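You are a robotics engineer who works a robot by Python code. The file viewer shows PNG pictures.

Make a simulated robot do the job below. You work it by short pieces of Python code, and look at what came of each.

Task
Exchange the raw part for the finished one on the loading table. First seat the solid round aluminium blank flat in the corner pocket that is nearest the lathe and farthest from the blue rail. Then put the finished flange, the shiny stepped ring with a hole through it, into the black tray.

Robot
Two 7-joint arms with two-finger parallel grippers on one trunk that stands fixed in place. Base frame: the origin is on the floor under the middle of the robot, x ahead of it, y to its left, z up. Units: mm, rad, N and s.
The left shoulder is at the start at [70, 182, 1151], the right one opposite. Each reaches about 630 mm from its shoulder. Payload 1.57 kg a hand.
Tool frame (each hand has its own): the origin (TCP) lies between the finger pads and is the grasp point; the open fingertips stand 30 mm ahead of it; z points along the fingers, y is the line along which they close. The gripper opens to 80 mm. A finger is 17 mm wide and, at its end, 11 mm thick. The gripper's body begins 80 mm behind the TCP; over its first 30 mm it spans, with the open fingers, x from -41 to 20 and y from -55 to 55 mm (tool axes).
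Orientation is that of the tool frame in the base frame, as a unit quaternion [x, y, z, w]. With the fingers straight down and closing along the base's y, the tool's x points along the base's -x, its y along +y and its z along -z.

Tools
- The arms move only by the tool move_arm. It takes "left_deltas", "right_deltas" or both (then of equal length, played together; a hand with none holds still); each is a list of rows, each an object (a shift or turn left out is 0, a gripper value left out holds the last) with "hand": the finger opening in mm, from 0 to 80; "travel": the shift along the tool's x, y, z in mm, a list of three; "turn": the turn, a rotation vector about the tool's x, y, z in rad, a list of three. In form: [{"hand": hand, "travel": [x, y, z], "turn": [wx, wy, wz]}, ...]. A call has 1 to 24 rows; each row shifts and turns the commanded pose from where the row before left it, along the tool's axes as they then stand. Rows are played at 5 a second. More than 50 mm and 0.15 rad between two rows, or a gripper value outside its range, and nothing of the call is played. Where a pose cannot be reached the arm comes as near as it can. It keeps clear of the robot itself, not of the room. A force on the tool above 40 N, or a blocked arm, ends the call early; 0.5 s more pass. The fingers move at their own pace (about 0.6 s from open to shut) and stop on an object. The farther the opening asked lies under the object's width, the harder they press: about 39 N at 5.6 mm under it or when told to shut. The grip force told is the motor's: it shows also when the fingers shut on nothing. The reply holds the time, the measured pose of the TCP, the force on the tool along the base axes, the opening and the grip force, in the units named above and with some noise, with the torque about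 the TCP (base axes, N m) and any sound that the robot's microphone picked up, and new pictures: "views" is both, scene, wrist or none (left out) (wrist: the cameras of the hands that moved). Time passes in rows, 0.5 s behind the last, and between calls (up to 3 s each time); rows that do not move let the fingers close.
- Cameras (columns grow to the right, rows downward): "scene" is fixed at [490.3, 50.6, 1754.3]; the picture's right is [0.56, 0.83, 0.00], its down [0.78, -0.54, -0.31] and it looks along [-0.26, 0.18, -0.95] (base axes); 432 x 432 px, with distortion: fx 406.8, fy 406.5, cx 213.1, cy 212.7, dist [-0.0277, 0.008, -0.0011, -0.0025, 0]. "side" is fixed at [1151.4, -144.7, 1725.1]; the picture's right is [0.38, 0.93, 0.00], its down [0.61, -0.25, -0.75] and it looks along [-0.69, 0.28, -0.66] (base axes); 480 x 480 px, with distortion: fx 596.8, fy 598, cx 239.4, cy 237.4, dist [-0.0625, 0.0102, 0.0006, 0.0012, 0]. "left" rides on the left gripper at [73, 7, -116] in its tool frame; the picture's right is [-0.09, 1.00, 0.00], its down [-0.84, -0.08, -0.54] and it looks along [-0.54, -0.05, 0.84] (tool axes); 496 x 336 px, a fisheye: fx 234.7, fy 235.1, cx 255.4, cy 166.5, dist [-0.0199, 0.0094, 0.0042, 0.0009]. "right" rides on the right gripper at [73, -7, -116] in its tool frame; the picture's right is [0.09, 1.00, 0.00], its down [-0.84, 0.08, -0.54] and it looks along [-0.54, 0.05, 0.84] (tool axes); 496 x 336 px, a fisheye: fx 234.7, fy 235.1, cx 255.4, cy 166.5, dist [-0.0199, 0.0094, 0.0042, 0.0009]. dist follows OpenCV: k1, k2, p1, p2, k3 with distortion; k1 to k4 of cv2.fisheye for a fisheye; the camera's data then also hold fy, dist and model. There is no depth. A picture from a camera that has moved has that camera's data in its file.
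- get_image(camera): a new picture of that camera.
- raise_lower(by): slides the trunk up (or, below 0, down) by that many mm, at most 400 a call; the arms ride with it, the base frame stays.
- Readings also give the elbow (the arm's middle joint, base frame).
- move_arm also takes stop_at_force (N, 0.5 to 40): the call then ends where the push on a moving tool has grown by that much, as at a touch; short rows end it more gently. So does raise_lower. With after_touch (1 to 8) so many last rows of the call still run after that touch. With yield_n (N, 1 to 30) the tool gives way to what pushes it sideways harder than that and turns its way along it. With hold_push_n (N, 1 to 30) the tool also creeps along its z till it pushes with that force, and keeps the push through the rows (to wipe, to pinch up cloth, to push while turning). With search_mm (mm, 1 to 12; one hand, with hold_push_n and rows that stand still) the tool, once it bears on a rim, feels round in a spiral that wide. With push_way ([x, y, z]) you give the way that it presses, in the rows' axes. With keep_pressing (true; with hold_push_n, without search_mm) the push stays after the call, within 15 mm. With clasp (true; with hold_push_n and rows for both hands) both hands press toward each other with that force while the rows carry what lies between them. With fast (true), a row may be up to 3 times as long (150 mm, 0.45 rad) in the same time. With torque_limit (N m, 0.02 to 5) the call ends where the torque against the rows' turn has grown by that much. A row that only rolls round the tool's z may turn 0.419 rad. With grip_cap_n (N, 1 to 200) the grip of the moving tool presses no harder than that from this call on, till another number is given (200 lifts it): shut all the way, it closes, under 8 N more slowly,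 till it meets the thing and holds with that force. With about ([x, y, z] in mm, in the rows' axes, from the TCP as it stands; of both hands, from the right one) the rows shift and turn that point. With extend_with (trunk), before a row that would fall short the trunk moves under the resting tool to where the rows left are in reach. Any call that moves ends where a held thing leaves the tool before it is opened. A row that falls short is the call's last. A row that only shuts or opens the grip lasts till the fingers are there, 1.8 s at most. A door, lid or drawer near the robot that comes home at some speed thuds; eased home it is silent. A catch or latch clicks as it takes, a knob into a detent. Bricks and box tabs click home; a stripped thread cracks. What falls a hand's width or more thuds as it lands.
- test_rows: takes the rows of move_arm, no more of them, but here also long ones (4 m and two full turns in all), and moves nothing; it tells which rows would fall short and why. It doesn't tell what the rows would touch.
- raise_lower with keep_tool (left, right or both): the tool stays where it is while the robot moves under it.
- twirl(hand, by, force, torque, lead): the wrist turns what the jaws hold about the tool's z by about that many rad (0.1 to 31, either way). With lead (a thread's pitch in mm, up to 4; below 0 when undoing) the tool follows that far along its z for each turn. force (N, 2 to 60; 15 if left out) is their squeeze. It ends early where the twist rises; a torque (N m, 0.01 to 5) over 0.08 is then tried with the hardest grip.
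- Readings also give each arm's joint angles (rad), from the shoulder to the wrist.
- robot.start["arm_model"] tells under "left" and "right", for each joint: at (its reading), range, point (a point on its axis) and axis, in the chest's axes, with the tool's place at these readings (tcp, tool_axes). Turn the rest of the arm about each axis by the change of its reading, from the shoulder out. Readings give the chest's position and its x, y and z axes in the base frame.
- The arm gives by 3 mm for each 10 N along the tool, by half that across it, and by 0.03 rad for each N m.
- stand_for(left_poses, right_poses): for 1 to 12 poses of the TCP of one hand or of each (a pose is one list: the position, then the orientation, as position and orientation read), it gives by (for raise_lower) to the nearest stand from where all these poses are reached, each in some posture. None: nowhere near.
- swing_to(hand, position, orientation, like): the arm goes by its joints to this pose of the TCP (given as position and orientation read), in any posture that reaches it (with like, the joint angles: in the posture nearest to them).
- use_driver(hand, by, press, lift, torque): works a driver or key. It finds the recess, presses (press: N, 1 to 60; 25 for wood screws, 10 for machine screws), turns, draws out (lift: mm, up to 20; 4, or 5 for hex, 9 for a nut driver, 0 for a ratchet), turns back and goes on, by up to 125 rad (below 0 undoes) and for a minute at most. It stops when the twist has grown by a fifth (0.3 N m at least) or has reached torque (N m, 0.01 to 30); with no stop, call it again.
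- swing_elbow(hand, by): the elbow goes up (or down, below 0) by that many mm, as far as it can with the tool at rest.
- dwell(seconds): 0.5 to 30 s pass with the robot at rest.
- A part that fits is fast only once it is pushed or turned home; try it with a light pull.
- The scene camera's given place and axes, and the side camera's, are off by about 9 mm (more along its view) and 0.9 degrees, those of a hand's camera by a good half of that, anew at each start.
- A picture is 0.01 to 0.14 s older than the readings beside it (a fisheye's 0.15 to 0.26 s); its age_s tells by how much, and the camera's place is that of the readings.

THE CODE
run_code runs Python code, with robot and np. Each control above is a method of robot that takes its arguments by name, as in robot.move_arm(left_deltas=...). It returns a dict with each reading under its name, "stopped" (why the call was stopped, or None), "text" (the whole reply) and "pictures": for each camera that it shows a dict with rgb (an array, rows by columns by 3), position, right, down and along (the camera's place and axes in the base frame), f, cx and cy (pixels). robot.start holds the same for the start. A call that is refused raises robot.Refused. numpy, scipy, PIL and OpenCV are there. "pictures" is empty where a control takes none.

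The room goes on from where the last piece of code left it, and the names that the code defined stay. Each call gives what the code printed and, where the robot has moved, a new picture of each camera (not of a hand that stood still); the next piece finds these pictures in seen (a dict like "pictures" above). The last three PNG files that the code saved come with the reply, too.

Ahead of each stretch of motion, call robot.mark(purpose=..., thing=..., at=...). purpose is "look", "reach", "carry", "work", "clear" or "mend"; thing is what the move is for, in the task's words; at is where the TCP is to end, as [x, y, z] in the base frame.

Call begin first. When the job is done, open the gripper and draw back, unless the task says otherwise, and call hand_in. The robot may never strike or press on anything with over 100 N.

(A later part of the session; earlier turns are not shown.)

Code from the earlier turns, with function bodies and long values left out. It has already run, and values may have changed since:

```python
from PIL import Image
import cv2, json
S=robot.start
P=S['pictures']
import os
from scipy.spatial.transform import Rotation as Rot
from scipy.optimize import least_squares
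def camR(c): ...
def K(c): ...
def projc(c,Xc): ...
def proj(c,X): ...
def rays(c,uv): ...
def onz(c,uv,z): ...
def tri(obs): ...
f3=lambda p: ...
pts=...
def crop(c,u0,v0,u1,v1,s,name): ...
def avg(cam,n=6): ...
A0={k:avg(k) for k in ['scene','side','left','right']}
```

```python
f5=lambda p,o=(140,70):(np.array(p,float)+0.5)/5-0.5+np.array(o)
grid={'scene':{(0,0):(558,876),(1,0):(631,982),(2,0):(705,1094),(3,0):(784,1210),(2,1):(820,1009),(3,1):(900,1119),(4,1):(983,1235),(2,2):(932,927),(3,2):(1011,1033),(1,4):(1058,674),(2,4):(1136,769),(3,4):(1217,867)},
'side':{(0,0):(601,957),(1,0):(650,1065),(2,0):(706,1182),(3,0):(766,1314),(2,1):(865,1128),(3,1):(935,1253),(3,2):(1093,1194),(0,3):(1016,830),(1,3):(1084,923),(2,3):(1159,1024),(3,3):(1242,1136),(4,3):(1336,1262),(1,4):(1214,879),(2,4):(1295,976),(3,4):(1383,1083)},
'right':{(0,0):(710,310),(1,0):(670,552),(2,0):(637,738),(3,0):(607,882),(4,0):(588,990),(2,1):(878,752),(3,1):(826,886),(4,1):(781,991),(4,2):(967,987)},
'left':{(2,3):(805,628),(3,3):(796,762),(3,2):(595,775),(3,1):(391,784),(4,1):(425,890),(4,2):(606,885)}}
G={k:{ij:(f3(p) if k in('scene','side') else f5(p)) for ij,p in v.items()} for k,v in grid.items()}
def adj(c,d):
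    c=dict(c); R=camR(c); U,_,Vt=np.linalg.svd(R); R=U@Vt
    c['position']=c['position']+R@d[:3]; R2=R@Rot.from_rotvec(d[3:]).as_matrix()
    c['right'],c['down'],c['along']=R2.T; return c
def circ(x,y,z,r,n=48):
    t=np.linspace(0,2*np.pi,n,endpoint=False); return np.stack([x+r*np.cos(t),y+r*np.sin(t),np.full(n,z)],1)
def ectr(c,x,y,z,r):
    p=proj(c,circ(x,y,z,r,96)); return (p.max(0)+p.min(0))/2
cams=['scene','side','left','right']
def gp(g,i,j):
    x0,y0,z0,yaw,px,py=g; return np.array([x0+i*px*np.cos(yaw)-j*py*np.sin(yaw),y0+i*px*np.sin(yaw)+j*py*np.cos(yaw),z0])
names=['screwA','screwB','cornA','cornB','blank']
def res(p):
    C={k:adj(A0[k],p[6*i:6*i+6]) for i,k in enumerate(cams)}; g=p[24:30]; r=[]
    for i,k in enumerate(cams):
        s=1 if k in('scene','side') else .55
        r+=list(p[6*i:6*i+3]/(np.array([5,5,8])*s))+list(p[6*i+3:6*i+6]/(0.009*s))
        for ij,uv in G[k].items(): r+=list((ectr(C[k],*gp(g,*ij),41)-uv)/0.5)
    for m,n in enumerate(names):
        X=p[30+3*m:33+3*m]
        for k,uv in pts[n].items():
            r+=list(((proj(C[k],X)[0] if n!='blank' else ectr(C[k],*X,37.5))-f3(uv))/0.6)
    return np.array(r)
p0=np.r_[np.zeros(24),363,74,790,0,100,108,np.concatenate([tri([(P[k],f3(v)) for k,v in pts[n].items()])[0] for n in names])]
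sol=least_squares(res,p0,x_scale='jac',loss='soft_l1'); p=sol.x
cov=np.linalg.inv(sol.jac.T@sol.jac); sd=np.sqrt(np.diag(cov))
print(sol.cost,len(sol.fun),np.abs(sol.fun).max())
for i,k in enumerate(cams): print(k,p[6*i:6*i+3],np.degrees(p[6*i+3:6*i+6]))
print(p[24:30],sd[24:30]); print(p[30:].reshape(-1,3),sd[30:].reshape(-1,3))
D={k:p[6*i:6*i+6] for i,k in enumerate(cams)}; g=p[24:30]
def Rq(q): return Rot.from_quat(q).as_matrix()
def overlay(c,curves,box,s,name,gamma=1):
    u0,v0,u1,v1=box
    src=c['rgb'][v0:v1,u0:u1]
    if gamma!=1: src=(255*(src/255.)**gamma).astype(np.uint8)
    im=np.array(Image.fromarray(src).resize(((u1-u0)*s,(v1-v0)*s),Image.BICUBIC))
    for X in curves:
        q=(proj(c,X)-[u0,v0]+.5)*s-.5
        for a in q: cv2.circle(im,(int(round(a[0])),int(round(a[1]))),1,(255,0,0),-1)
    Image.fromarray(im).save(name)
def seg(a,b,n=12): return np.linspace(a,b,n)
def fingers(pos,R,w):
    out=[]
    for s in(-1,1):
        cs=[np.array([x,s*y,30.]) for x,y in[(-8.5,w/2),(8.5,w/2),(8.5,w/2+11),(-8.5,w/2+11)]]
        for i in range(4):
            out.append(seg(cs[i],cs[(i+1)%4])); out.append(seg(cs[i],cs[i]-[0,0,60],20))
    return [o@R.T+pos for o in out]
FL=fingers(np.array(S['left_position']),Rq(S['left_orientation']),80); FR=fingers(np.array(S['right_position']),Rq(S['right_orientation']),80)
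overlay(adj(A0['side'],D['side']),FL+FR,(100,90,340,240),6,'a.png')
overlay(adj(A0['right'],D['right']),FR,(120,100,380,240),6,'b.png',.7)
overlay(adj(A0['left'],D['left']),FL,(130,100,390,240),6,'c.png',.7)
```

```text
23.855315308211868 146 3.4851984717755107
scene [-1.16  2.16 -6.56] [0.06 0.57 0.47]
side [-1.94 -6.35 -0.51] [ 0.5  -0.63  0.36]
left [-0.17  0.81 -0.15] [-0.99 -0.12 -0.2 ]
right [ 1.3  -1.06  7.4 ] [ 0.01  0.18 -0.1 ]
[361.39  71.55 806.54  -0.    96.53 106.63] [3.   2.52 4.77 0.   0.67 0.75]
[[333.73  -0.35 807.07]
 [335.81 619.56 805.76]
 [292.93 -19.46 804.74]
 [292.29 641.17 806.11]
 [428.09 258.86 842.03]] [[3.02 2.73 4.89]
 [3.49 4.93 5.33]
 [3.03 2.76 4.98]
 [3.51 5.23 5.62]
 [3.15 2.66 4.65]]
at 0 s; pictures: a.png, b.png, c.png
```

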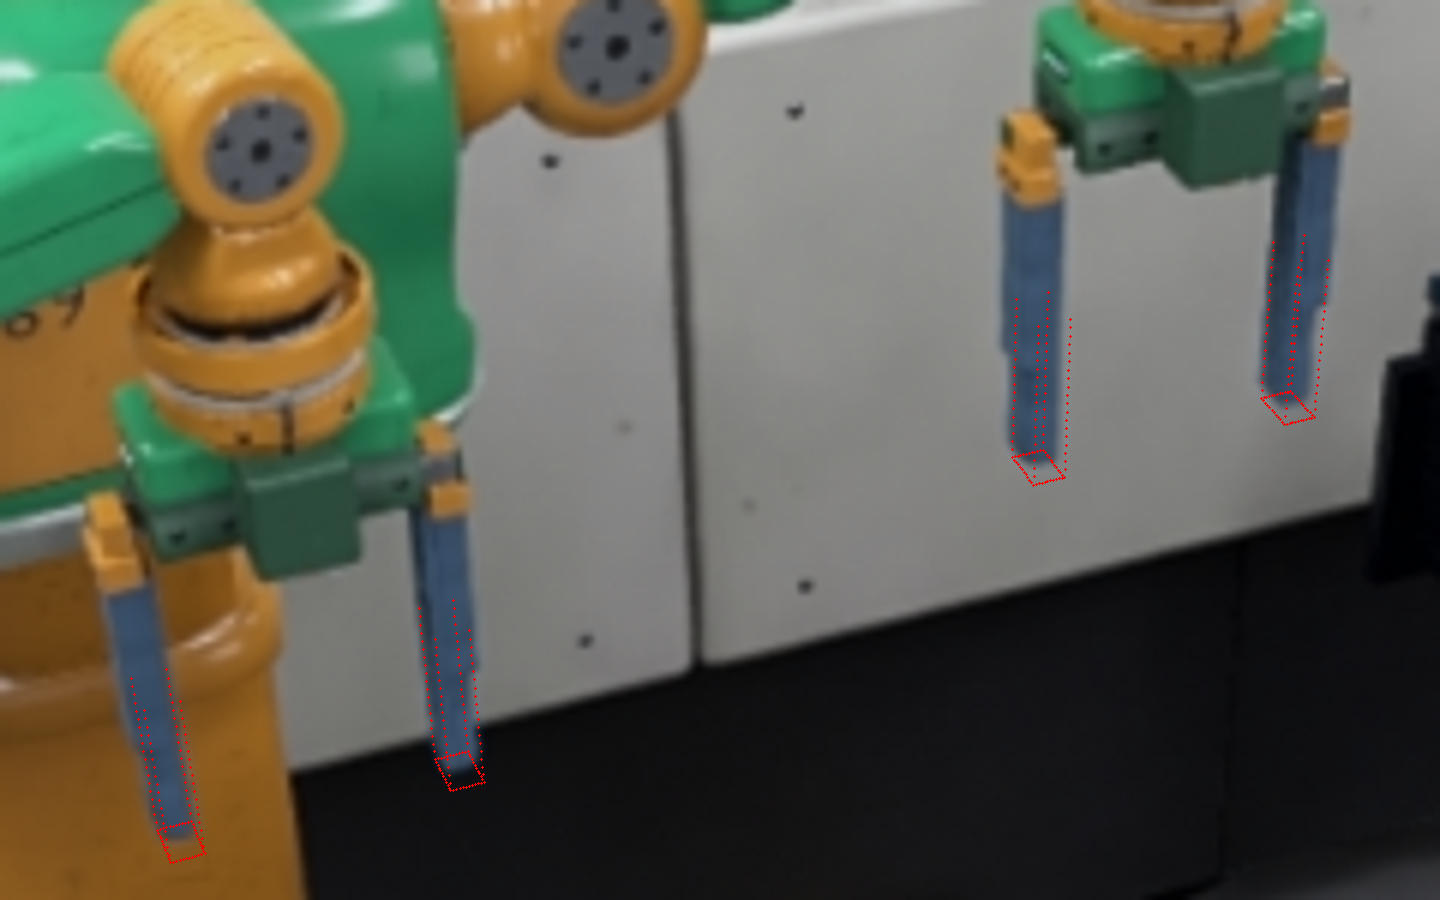

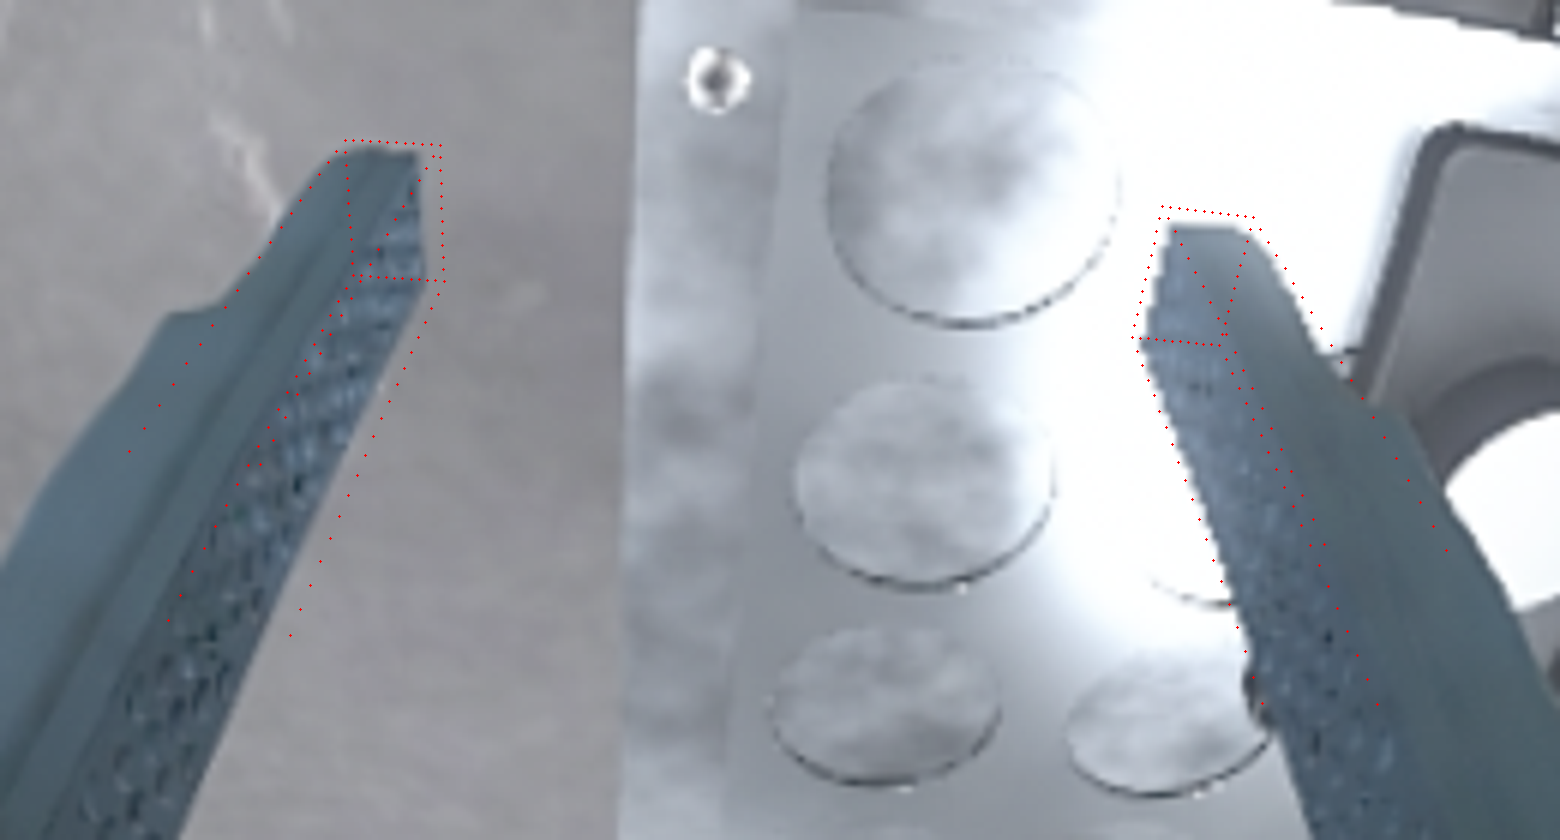

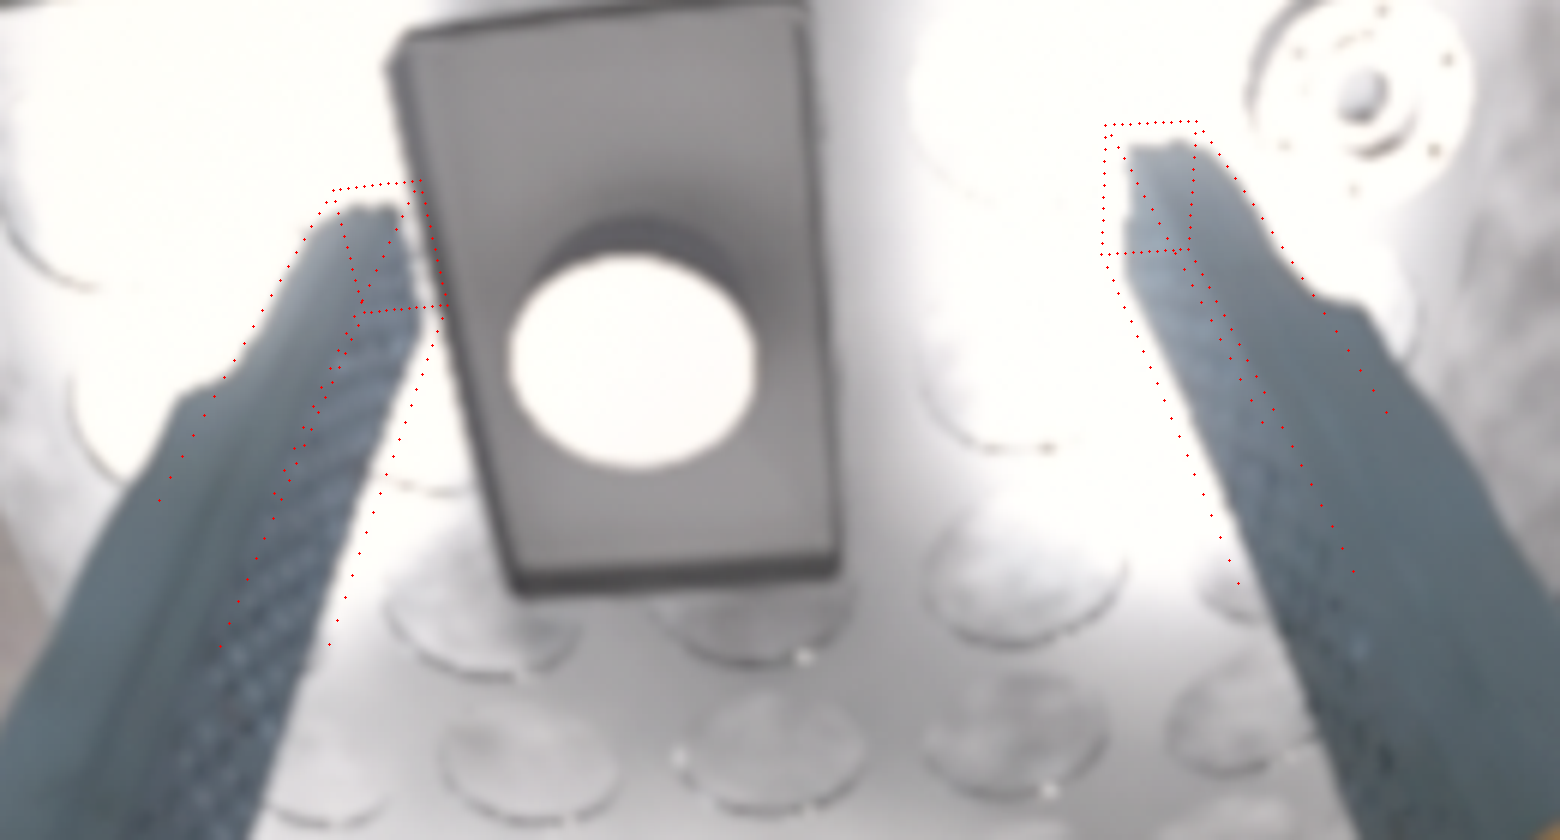

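```python
f6=lambda p,o:(np.array(p,float)+0.5)/6-0.5+np.array(o)
tipobs={'right':{(1,-1):f6((418,152),(120,100)),(-1,-1):f6((424,283),(120,100)),(1,1):f6((1169,225),(120,100)),(-1,1):f6((1140,345),(120,100))},
'left':{(1,-1):f6((399,203),(130,100)),(-1,-1):f6((423,330),(130,100)),(1,1):f6((1126,143),(130,100)),(-1,1):f6((1122,275),(130,100))}}
scr={'right':[(317,885),(498,930),(1006,950),(1170,924)],'left':[(386,881),(539,901),(1001,886),(1172,850)]}
sidetip={('left',-1):(1038,462),('left',1):(1290,403),('right',-1):(179,840),('right',1):(462,771)}
T0={h:(np.array(S[h+'_position']),Rq(S[h+'_orientation'])) for h in('left','right')}
def res2(p):
    r=list(res(p[:45])); C={k:adj(A0[k],p[6*i:6*i+6]) for i,k in enumerate(cams)}
    hx,hy,hz=p[45:48]; s1=p[48:51]; s2=p[51:54]
    r+=[(hx-8.5)/.5,(hy-40.5)/1.0,(hz-29.5)/1.5]+list((s1-[20,40,-85])/20)+list((s2-[20,20,-85])/20)
    for h in('left','right'):
        t,R=T0[h]
        for (sx,sy),uv in tipobs[h].items(): r+=list((proj(C[h],t+R@[sx*hx,sy*hy,hz])[0]-uv)/.8)
        for X,uv in zip([s1*[1,-1,1],s2*[1,-1,1],s2,s1],scr[h]): r+=list((proj(C[h],t+R@X)[0]-f3(uv))/.8)
        for sy in(-1,1): r+=list((proj(C['side'],t+R@[-hx,sy*(hy+5),hz])[0]-f6(sidetip[h,sy],(100,90)))/1.0)
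    return np.array(r)
sol=least_squares(res2,np.r_[p[:45],8.5,40,30,20,40,-85,20,20,-85],x_scale='jac',loss='soft_l1'); p=sol.x
cov=np.linalg.inv(sol.jac.T@sol.jac); sd=np.sqrt(np.diag(cov))
print(sol.cost,len(sol.fun),np.abs(sol.fun).max()); print(sol.fun[146:])
for i,k in enumerate(cams): print(k,p[6*i:6*i+3],np.degrees(p[6*i+3:6*i+6]))
print(p[24:30],sd[24:30]); print(p[30:].reshape(-1,3),sd[30:].reshape(-1,3))
D={k:p[6*i:6*i+6] for i,k in enumerate(cams)}; g=p[24:30]
C0={k:adj(A0[k],D[k]) for k in cams}
def ortho(c,x0,x1,y0,y1,z,s=4):
    xs=np.arange(x0,x1,1/s); ys=np.arange(y0,y1,1/s); X,Y=np.meshgrid(xs,ys,indexing='ij')
    uv=proj(c,np.stack([X.ravel(),Y.ravel(),np.full(X.size,z)],1)).astype(np.float32)
    im=cv2.remap(c['rgb'],uv[:,0].reshape(X.shape),uv[:,1].reshape(X.shape),cv2.INTER_CUBIC)
    for x in range(int(np.ceil(x0/20)*20),int(x1),20):
        cv2.putText(im,str(x),(0,int((x-x0)*s)+4),0,.4,(255,0,0))
        for y in range(int(np.ceil(y0/20)*20),int(y1),20): cv2.circle(im,(int((y-y0)*s),int((x-x0)*s)),1,(255,0,0),-1)
    for y in range(int(np.ceil(y0/20)*20),int(y1),20): cv2.putText(im,str(y),(int((y-y0)*s)-12,12),0,.4,(255,0,0))
    return im
zb=p[44]
Image.fromarray(np.hstack([ortho(C0[k],300,550,170,350,zb,3) for k in('scene','side','left')])).save('a.png')
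Image.fromarray(np.hstack([ortho(C0[k],300,550,170,350,g[2]+20,3) for k in('scene','side','left')])).save('b.png')
Image.fromarray(np.hstack([ortho(C0[k],300,430,440,560,g[2]+18,4) for k in('scene','side','left','right')])).save('c.png')
```

```text
30.906695785095263 195 3.72438243096623
[-0.67  0.46 -0.64 -0.16 -0.22 -0.21 -0.17 -0.02 -0.21 -0.1  -0.27  0.84 -1.11 -0.06  0.14 -0.32 -0.69  0.18  0.19  0.03  0.23 -0.12 -0.15 -0.33  0.07  0.65
  0.34  0.83  0.08  0.12  0.75 -0.06  1.23  0.62 -1.05  0.34  0.58 -0.55  0.14 -0.12  0.14  0.01 -0.22 -0.02 -0.45  0.19  0.15  0.11 -0.39]
scene [-0.41  2.78 -4.22] [-0.02  0.62  0.45]
side [-0.01 -3.28 -1.1 ] [ 0.44 -0.65  0.38]
left [-0.58 -1.48  4.43] [-1.06  0.06 -0.18]
right [ 2.05 -1.54  9.31] [ 0.11  0.11 -0.18]
[362.92  72.33 801.37  -0.    96.81 106.92] [1.09 0.72 2.51 0.   0.43 0.45]
[[335.07   0.13 801.42]
 [336.94 621.98 800.02]
 [294.05 -19.17 798.88]
 [293.39 643.71 800.06]
 [429.63 260.1  836.89]
 [  8.16  40.96  28.54]
 [ 16.83  35.56 -89.28]
 [ 16.63  19.54 -89.19]] [[1.14 0.97 2.65]
 [1.75 2.95 3.25]
 [1.15 1.03 2.79]
 [1.86 3.17 3.68]
 [1.34 1.17 2.56]
 [0.27 0.43 1.69]
 [3.65 2.37 2.44]
 [3.65 1.29 2.44]]
at 0 s; pictures: a.png, b.png, c.png
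```

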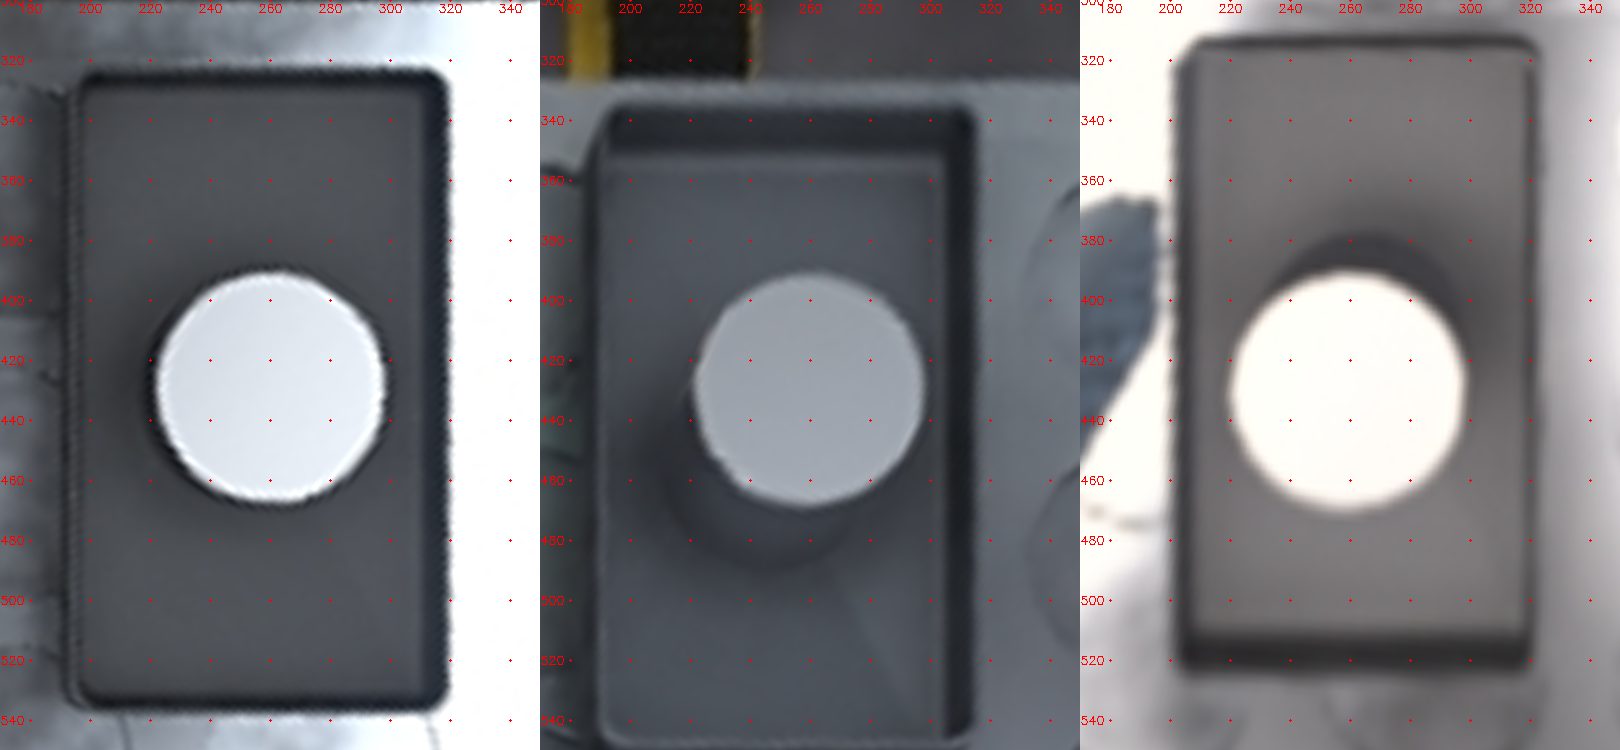

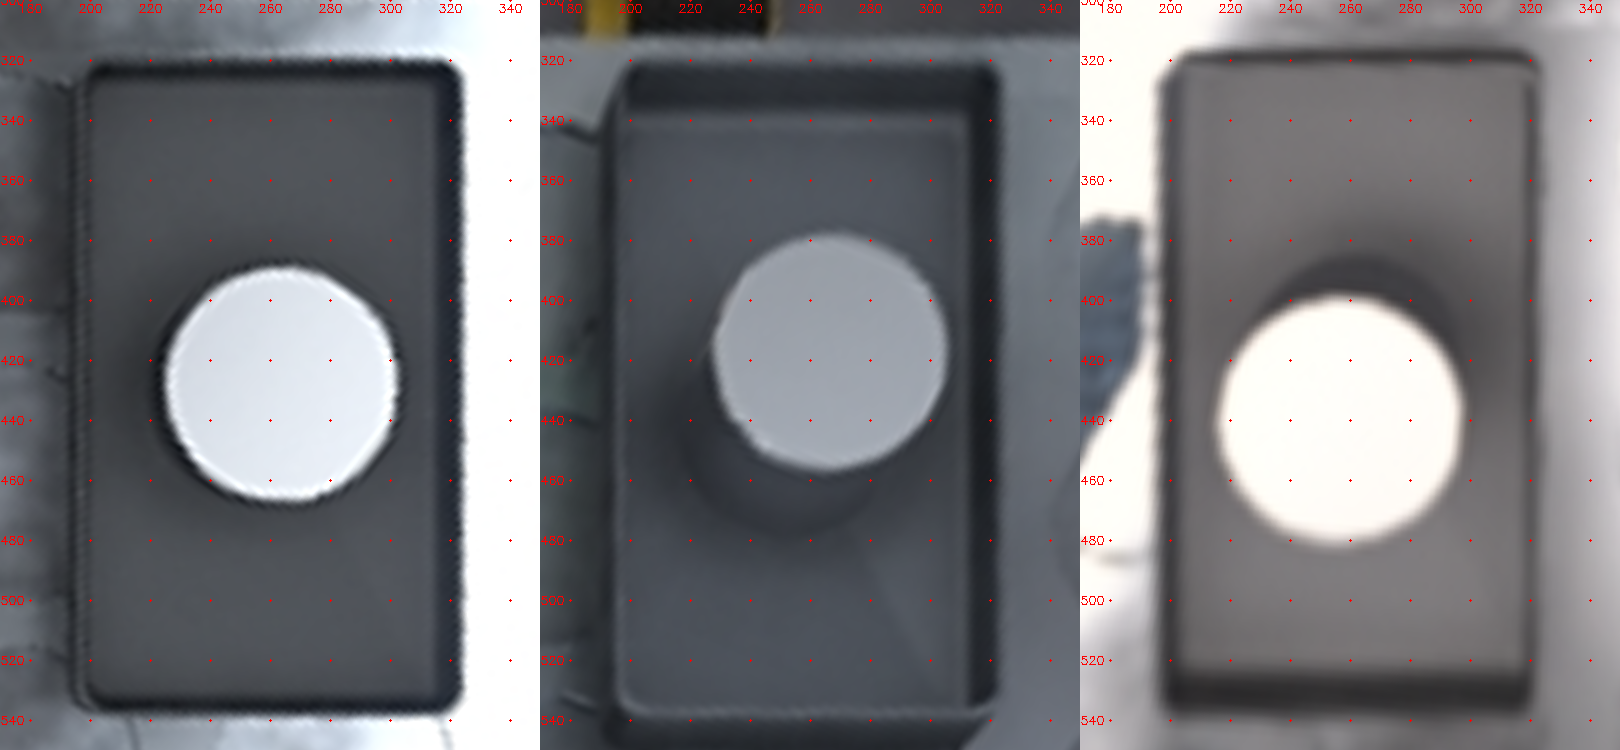

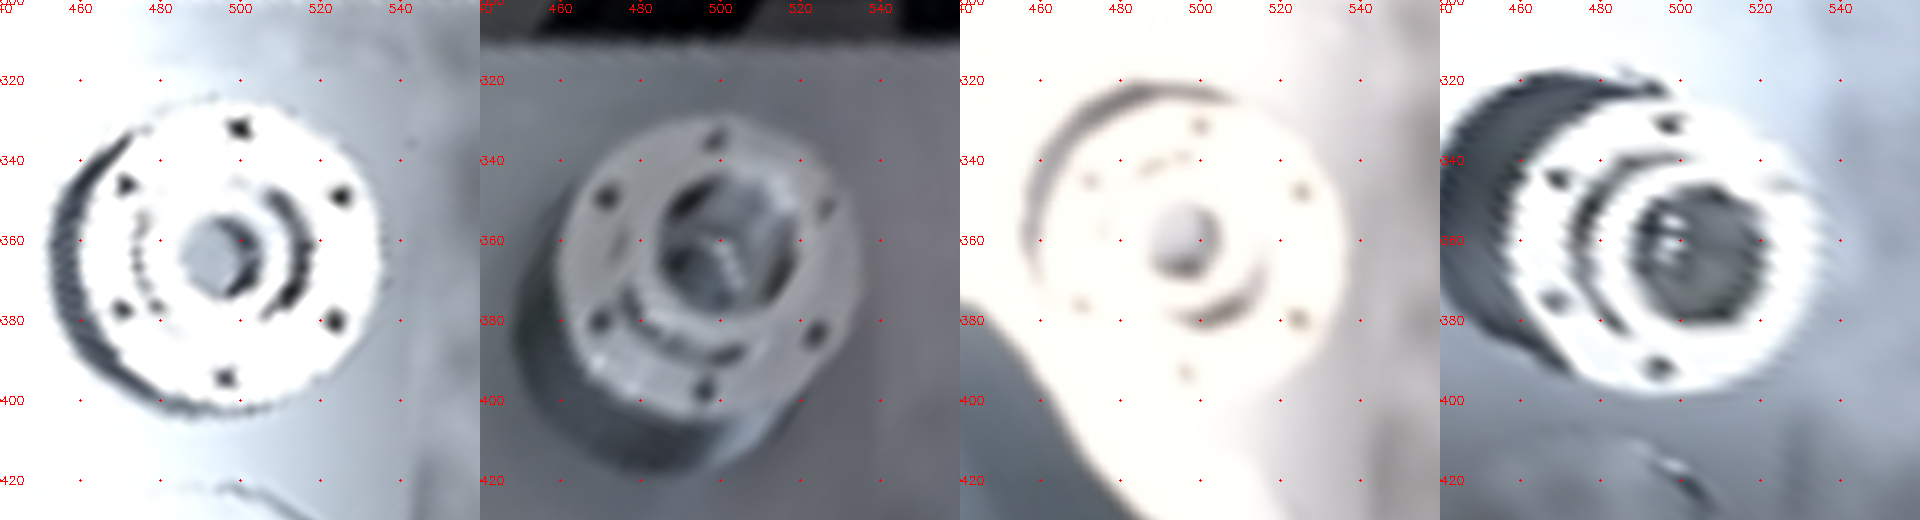

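```python
QD=[0,1,0,0]; RD=Rq(QD)
def rows_from(p,R,way):
    out=[]
    for w in way:
        q,R2=np.array(w[0],float),w[1]
        row={'travel':[float(a) for a in R.T@(q-p)],'turn':[float(a) for a in Rot.from_matrix(R.T@R2).as_rotvec()]}
        if len(w)>2 and w[2] is not None: row['hand']=float(w[2])
        out.append(row); p,R=q,R2
    return out
way=[(430,260,900),(430,260,842),(430,260,885),(363,72,870),(363,72,835),(363,72,900),(363,498,900),(363,498,835),(363,498,885),(430,260,885),(430,260,840)]
r=robot.test_rows(left_deltas=rows_from(*T0['left'],[(w,RD) for w in way])); print(r['text'])
r=robot.stand_for(left_poses=[list(w)+QD for w in way]); print(r['text'])
```

```text
left hand would fall short: row 1, 2, 3, 4, 5, 6, 7, 8, 9, 10, 11 (row 1: joint 1, 2 at its end (1 is at the shoulder); short by 5.0 mm and 0.0 rad; another posture of the arm reaches the last pose; with extend_with the robot looks for a place from which the rows are in reach)
by: None
at 0 s; pictures: scene, side
```

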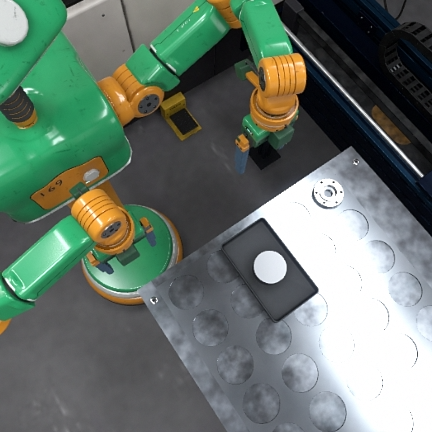

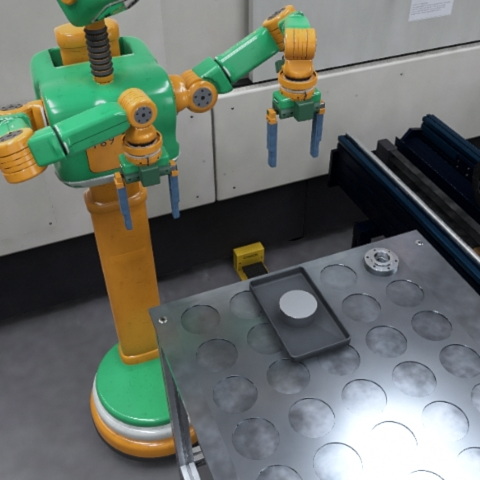

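```python
AM=S['arm_model']
def fk(h,q,chest=None,full=False):
    m=AM[h]; R=np.eye(3); t=np.zeros(3); ptsj=[]
    for i in range(7):
        a=np.array(m['axis'][i]); a=a/np.linalg.norm(a); pt=np.array(m['point'][i])
        ptsj.append(R@pt+t)
        Ri=Rot.from_rotvec(a*(q[i]-m['at'][i])).as_matrix(); ti=pt-Ri@pt
        t=R@ti+t; R=R@Ri
    cp=np.array(S['chest position']) if chest is None else np.array(chest); cR=np.array(S['chest axes']).T
    pos=cp+cR@(R@np.array(m['tcp'])+t); Rt=cR@R@np.array(m['tool_axes']).T
    if full: return pos,Rt,[cp+cR@x for x in ptsj]
    return pos,Rt
print(fk('left',S['left_joint angles'],full=True))
def ik(h,pos,R,q0,chest=None,ez=None):
    rg=np.array(AM[h]['range'])
    def f(q):
        a,b,J=fk(h,q,chest,True)
        r=np.r_[a-pos,300*Rot.from_matrix(b.T@R).as_rotvec(),0.3*(q-q0)]
        if ez is not None: r=np.r_[r,0.05*(J[3][2]-ez)]
        return r
    s=least_squares(f,np.clip(q0,rg[:,0]+.01,rg[:,1]-.01),bounds=(rg[:,0],rg[:,1])); return s.x,np.linalg.norm(s.fun[:3]),np.linalg.norm(s.fun[3:6])/300
rng=np.random.default_rng(0); rg=np.array(AM['left']['range'])
for i in range(14):
    q,e,er=ik('left',np.array([430,260,900.]),RD,rng.uniform(rg[:,0],rg[:,1]))
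    if e<1: print(q,round(e,2),fk('left',q,full=True)[2][3])
for w in [(430,260,842),(363,72,835),(363,498,835),(363,498,885)]:
    print(w,robot.stand_for(left_poses=[list(w)+QD])['text'])
```

```text
(array([ 267.78,  312.65, 1099.14]), array([[-1., -0.,  0.],
       [-0.,  1.,  0.],
       [-0.,  0., -1.]]), [array([  69.95,  130.53, 1151.85]), array([  69.93,  182.83, 1151.77]), array([  67.06,  241.07, 1181.58]), array([  81.25,  374.2 , 1258.65]), array([ 144.61,  366.76, 1282.99]), array([ 267.71,  312.35, 1309.14]), array([ 267.77,  312.37, 1254.14])])
[ 1.95 -0.11  2.57  1.22 -2.41 -0.95 -0.62] 0.0 [ 280.13  171.56 1214.35]
[ 1.64 -0.34  1.91  1.22 -1.75 -1.3  -0.84] 0.0 [ 282.8   129.58 1160.05]
[ 1.26  0.77 -1.22  1.21 -1.82  1.61 -2.74] 0.0 [ 236.09  319.05 1106.76]
[ 1.59  0.78 -1.82  1.21 -1.47  1.36 -2.72] 0.0 [ 240.75  320.73 1149.96]
[ 0.89  0.44 -0.3   1.21  0.56 -2.01  0.11] 0.0 [ 239.11  269.56 1042.03]
[ 1.09  0.69 -0.89  1.21  1.1  -1.76  0.35] 0.0 [ 235.24  309.37 1082.14]
[ 1.92 -0.15  2.48  1.21  0.83  0.99  2.48] 0.0 [ 281.17  163.98 1208.77]
[ 1.03  0.65 -0.75  1.21  0.99 -1.82  0.31] 0.0 [ 235.44  302.91 1071.91]
(430, 260, 842) by: -100.0
(363, 72, 835) by: 0.0
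(363, 498, 835) by: None
(363, 498, 885) by: None
at 0 s; pictures: scene, side
```

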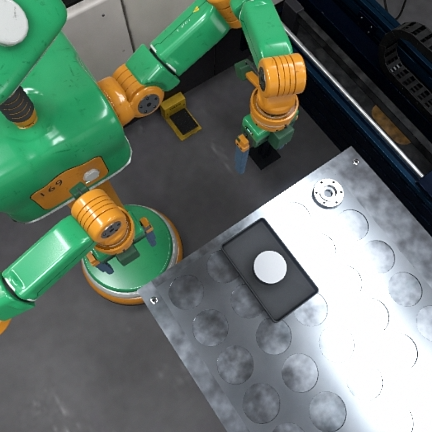

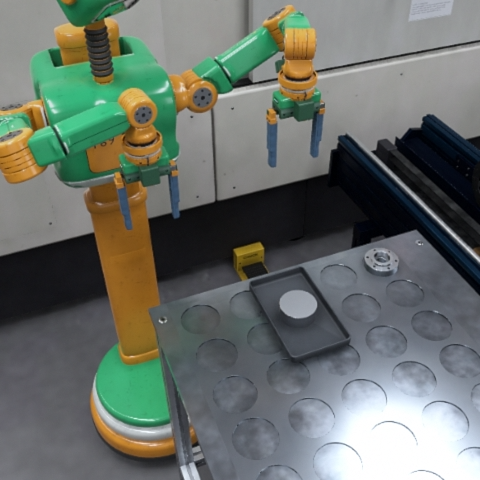

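```python
def Rt(yaw,tilt):
    # fingers lean outward (along azimuth yaw) by tilt
    return Rot.from_euler('z',yaw,degrees=True).as_matrix()@Rot.from_euler('y',-tilt,degrees=True).as_matrix()@RD
print(Rt(25,12))
ch=np.array(S['chest position'])-[0,0,100]
q=np.array([1.7,0.7,-1.9,1.2,1.7,-1.4,0.4])
for w,R in [((425,261,925),RD),((430,260,840),RD),((430,260,880),RD),((363,72,870),RD),((363,72,833),RD),((363,72,890),RD),((363,280,900),Rt(12,6)),((352,492,885),Rt(25,12)),((358,496,833),Rt(25,12)),((425,258,885),Rt(25,12)),((425,258,838),Rt(25,12))]:
    q,e,er=ik('left',np.array(w,float),R,q,ch); print(w,q,round(e,2),fk('left',q,ch,True)[2][3])
    if w==(425,261,925): qpre=q.copy()
q0=np.array(S['left_joint angles'])
for s in np.linspace(0,1,9):
    a,b,J=fk('left',q0+(qpre-q0)*s,ch,True); print(a,b[:,2],J[3])
qq=lambda R:[float(a) for a in Rot.from_matrix(R).as_quat()]
print(robot.stand_for(left_poses=[[425,261,925]+QD,[430,260,840]+QD,[363,72,833]+QD,[358,496,833]+qq(Rt(25,12)),[352,492,885]+qq(Rt(25,12)),[425,258,838]+qq(Rt(25,12))])['text'])
print(robot.test_rows(right_deltas=rows_from(*T0['right'],[((278,18-40*i,1041),RD) for i in range(1,5)]))['text'])
```

```text
[[-0.89 -0.42  0.19]
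 [-0.41  0.91  0.09]
 [-0.21  0.   -0.98]]
(425, 261, 925) [ 1.94  0.77 -1.83  1.19  1.81 -1.67  0.4 ] 0.0 [ 232.43  319.05 1108.75]
(430, 260, 840) [ 1.74  0.78 -1.88  1.24  1.75 -1.43  0.42] 0.0 [ 238.32  322.03 1073.49]
(430, 260, 880) [ 1.83  0.78 -1.85  1.22  1.78 -1.55  0.41] 0.0 [ 236.45  320.69 1090.13]
(363, 72, 870) [ 1.85  0.42 -1.81  1.67  1.81 -1.42  1.21] 0.0 [ 271.81  251.54 1104.1 ]
(363, 72, 833) [ 1.77  0.41 -1.87  1.68  1.73 -1.34  1.23] 0.0 [ 276.11  250.15 1085.96]
(363, 72, 890) [ 1.89  0.42 -1.78  1.66  1.86 -1.47  1.2 ] 0.0 [ 269.3   251.38 1113.16]
(363, 280, 900) [ 1.99  1.18 -1.83  1.83  1.68 -1.58  0.84] 0.0 [ 166.83  376.39 1088.34]
(352, 492, 885) [ 1.96  1.4  -1.87  1.11  1.56 -1.47  0.14] 0.0 [ 127.08  394.12 1068.3 ]
(358, 496, 833) [ 1.79  1.36 -1.93  1.05  1.66 -1.25  0.12] 0.0 [ 135.41  392.25 1057.95]
(425, 258, 885) [ 1.92  0.92 -1.9   1.62  1.59 -1.42  1.11] 0.0 [ 211.9   344.37 1095.98]
(425, 258, 838) [ 1.81  0.93 -1.94  1.63  1.51 -1.29  1.15] 0.0 [ 215.67  344.85 1078.43]
[267.78 312.65 999.14] [ 0.  0. -1.] [  81.25  374.2  1158.65]
[272.07 332.29 979.25] [ 0.05 -0.16 -0.98] [  69.29  390.3  1123.39]
[283.37 335.58 952.03] [ 0.08 -0.31 -0.95] [  73.31  399.38 1087.37]
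[302.22 323.19 924.82] [ 0.08 -0.43 -0.9 ] [  92.08  401.12 1057.26]
[325.77 299.94 903.48] [ 0.03 -0.49 -0.87] [ 121.77  395.7  1038.62]
[350.44 273.81 890.92] [-0.02 -0.48 -0.88] [ 156.72  383.73 1034.84]
[374.67 254.01 888.24] [-0.06 -0.39 -0.92] [ 190.54  366.18 1046.76]
[399.32 248.39 897.7 ] [-0.06 -0.23 -0.97] [ 217.3   344.21 1072.63]
[425. 261. 925.] [ 0. -0. -1.] [ 232.43  319.05 1108.75]
by: -100.0
every row is in reach
at 0 s; pictures: scene, side
```

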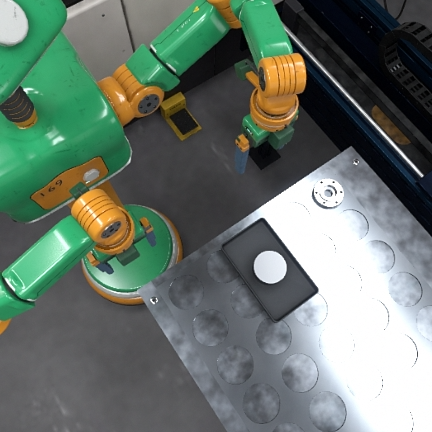

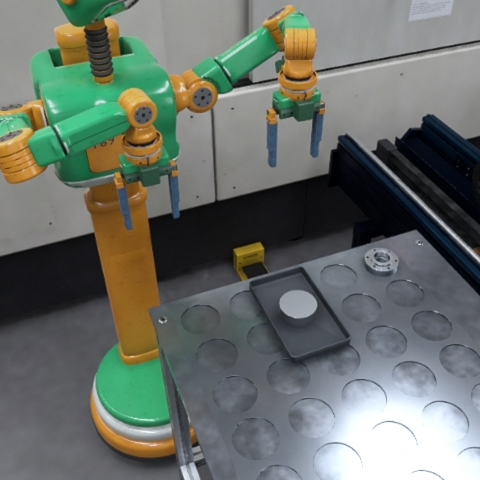

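```python
from scipy.spatial.transform import Slerp
def pose(r,h): return np.array(r[h+'_position'],float),Rq(r[h+'_orientation'])
def line(p0,R0,p1,R1,n,hand=None,ease=True):
    out=[]; sl=Slerp([0,1],Rot.from_matrix([R0,R1]))
    for i in range(1,n+1):
        s=i/n
        if ease: s=.5*s+.5*(3*s*s-2*s**3)
        out.append((np.array(p0)+(np.array(p1)-p0)*s,sl(min(s,1)).as_matrix(),hand))
    return out
LOG=[dict(r=S,ims=A0)]
robot.mark(purpose='clear',thing='corner pocket (right hand makes room over it)',at=[278,-140,1041])
r=robot.move_arm(right_deltas=rows_from(*T0['right'],line(*T0['right'],[278,-140,1041],T0['right'][1],6)))
print(r['text'])
LOG.append(dict(r=r,ims={k:avg(k,3) for k in['right','side']}))
robot.mark(purpose='reach',thing='aluminium blank',at=[428,260,1015])
r=robot.swing_to(hand='left',position=[428,260,1015],orientation=QD,like=[float(a) for a in qpre])
print(r['text'])
LOG.append(dict(r=r,ims={k:avg(k,3) for k in['left','right','side','scene']}))
```

```text
time_s: 2.4
left_position: [269.5, 312.7, 1096.3]
left_orientation: [0.0, 1.0, -0.002, -0.001]
left_wrist_force: [-0.5, -0.3, -0.5]
left_torque: [0.03, 0.01, 0.02]
left_grip_width: 80.0
left_grasp_force: 0.1
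left_joint angles: [0.093, 2.039, 0.29, 1.881, 2.145, -1.761, 0.417]
left_elbow: [79.6, 374.9, 1257.2]
right_position: [276.3, -139.9, 1039.4]
right_orientation: [0.0, 1.0, -0.001, -0.001]
right_wrist_force: [0.4, 0.5, 0.4]
right_torque: [-0.06, -0.03, -0.02]
right_grip_width: 79.9
right_grasp_force: 0.1
right_joint angles: [1.82, 0.846, -1.344, 2.199, -1.185, 1.799, -1.726]
right_elbow: [229.2, -330.8, 1196.7]
right joints allow a turn about the tool's z of: [5.236, -1.222]
trunk travel left (down, up): [-788.0, 152.0]
chest position: [2.0, 0.8, 1151.8]
chest axes: [[1.0, 0.0, -0.0018], [0.0, 1.0, -0.0007], [0.0018, 0.0007, 1.0]]
time_s: 6.0
left_position: [428.3, 261.2, 1013.9]
left_orientation: [-0.001, 1.0, 0.001, 0.0]
left_wrist_force: [0.3, 0.1, -0.4]
left_torque: [-0.01, 0.01, 0.0]
left_grip_width: 80.0
left_grasp_force: 0.1
left_joint angles: [1.885, 0.784, -1.761, 1.213, 1.763, -1.679, 0.422]
left_elbow: [233.5, 322.2, 1199.2]
right_position: [276.2, -140.0, 1039.2]
right_orientation: [0.0, 1.0, -0.001, -0.001]
right_wrist_force: [0.0, -0.2, -0.7]
right_torque: [-0.01, 0.02, -0.02]
right_grip_width: 79.9
right_grasp_force: 0.1
right_joint angles: [1.826, 0.846, -1.34, 2.201, -1.178, 1.803, -1.721]
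right_elbow: [227.0, -329.2, 1197.9]
trunk travel left (down, up): [-788.0, 152.0]
chest position: [3.5, 0.8, 1150.2]
chest axes: [[1.0, 0.0, -0.0028], [0.0, 1.0, -0.0004], [0.0028, 0.0004, 1.0]]
at 6 s; pictures: scene, right, left, side
```

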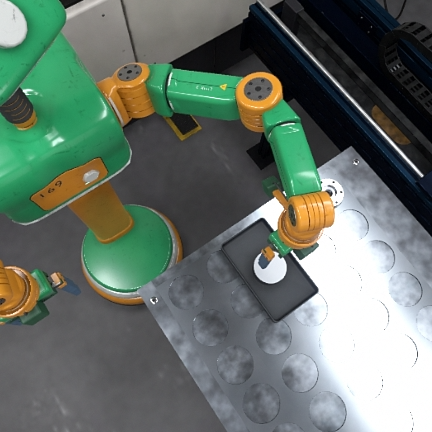

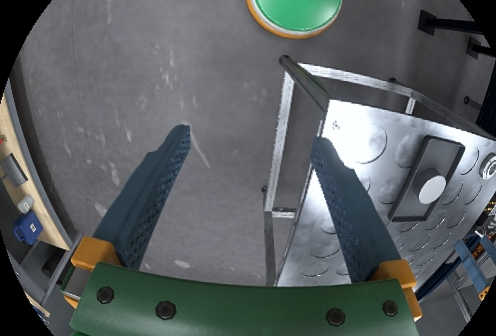

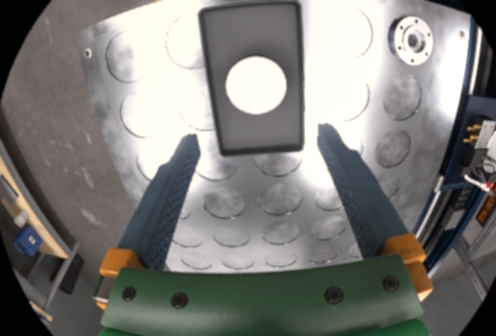

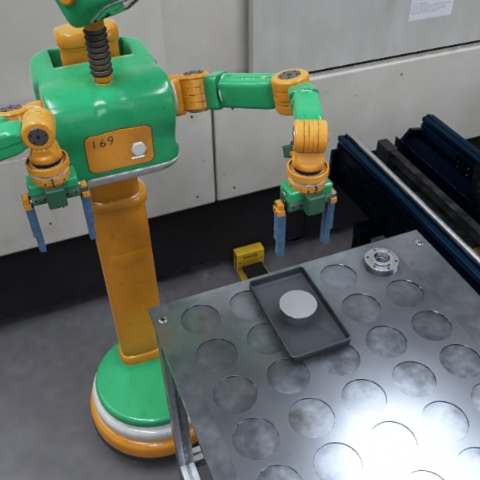

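```python
robot.mark(purpose='reach',thing='aluminium blank',at=[428,261,896])
r=robot.raise_lower(by=-118); print(r['text'])
LOG.append(dict(r=r,ims={k:avg(k,4) for k in['left','right','side','scene']}))
L=LOG[-1]['ims']
BL=[circ(429.6,260.1,836.9,38)]; PK=[circ(*gp(g,i,j),41) for i in range(4) for j in range(5)]
F=fingers(*pose(r,'left'),80)
overlay(adj(L['left'],D['left']),BL+PK+F,(0,0,496,336),3,'a.png')
overlay(adj(LOG[2]['ims']['left'],D['left']),BL+PK,(0,0,496,336),3,'b.png')
overlay(adj(L['right'],D['right']),BL+PK+F,(300,80,496,300),6,'c.png')
```

```text
time_s: 8.0
left_position: [428.4, 260.3, 897.8]
left_orientation: [-0.001, 1.0, 0.0, 0.0]
left_wrist_force: [0.4, -0.7, 0.7]
left_torque: [-0.03, -0.03, -0.03]
left_grip_width: 80.0
left_grasp_force: 0.1
left_joint angles: [1.874, 0.785, -1.744, 1.213, 1.752, -1.686, 0.424]
left_elbow: [232.1, 321.9, 1082.5]
right_position: [275.9, -141.7, 922.0]
right_orientation: [0.0, 1.0, -0.001, -0.001]
right_wrist_force: [0.5, -0.4, -0.6]
right_torque: [0.02, -0.02, -0.02]
right_grip_width: 79.9
right_grasp_force: 0.0
right_joint angles: [1.834, 0.848, -1.351, 2.204, -1.176, 1.794, -1.721]
right_elbow: [225.9, -331.0, 1079.1]
trunk travel left (down, up): [-670.0, 270.0]
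chest position: [2.9, 0.0, 1032.8]
chest axes: [[1.0, 0.0, -0.0026], [0.0, 1.0, -0.0004], [0.0026, 0.0004, 1.0]]
at 8 s; pictures: scene, right, left, side, a.png, b.png, c.png
```

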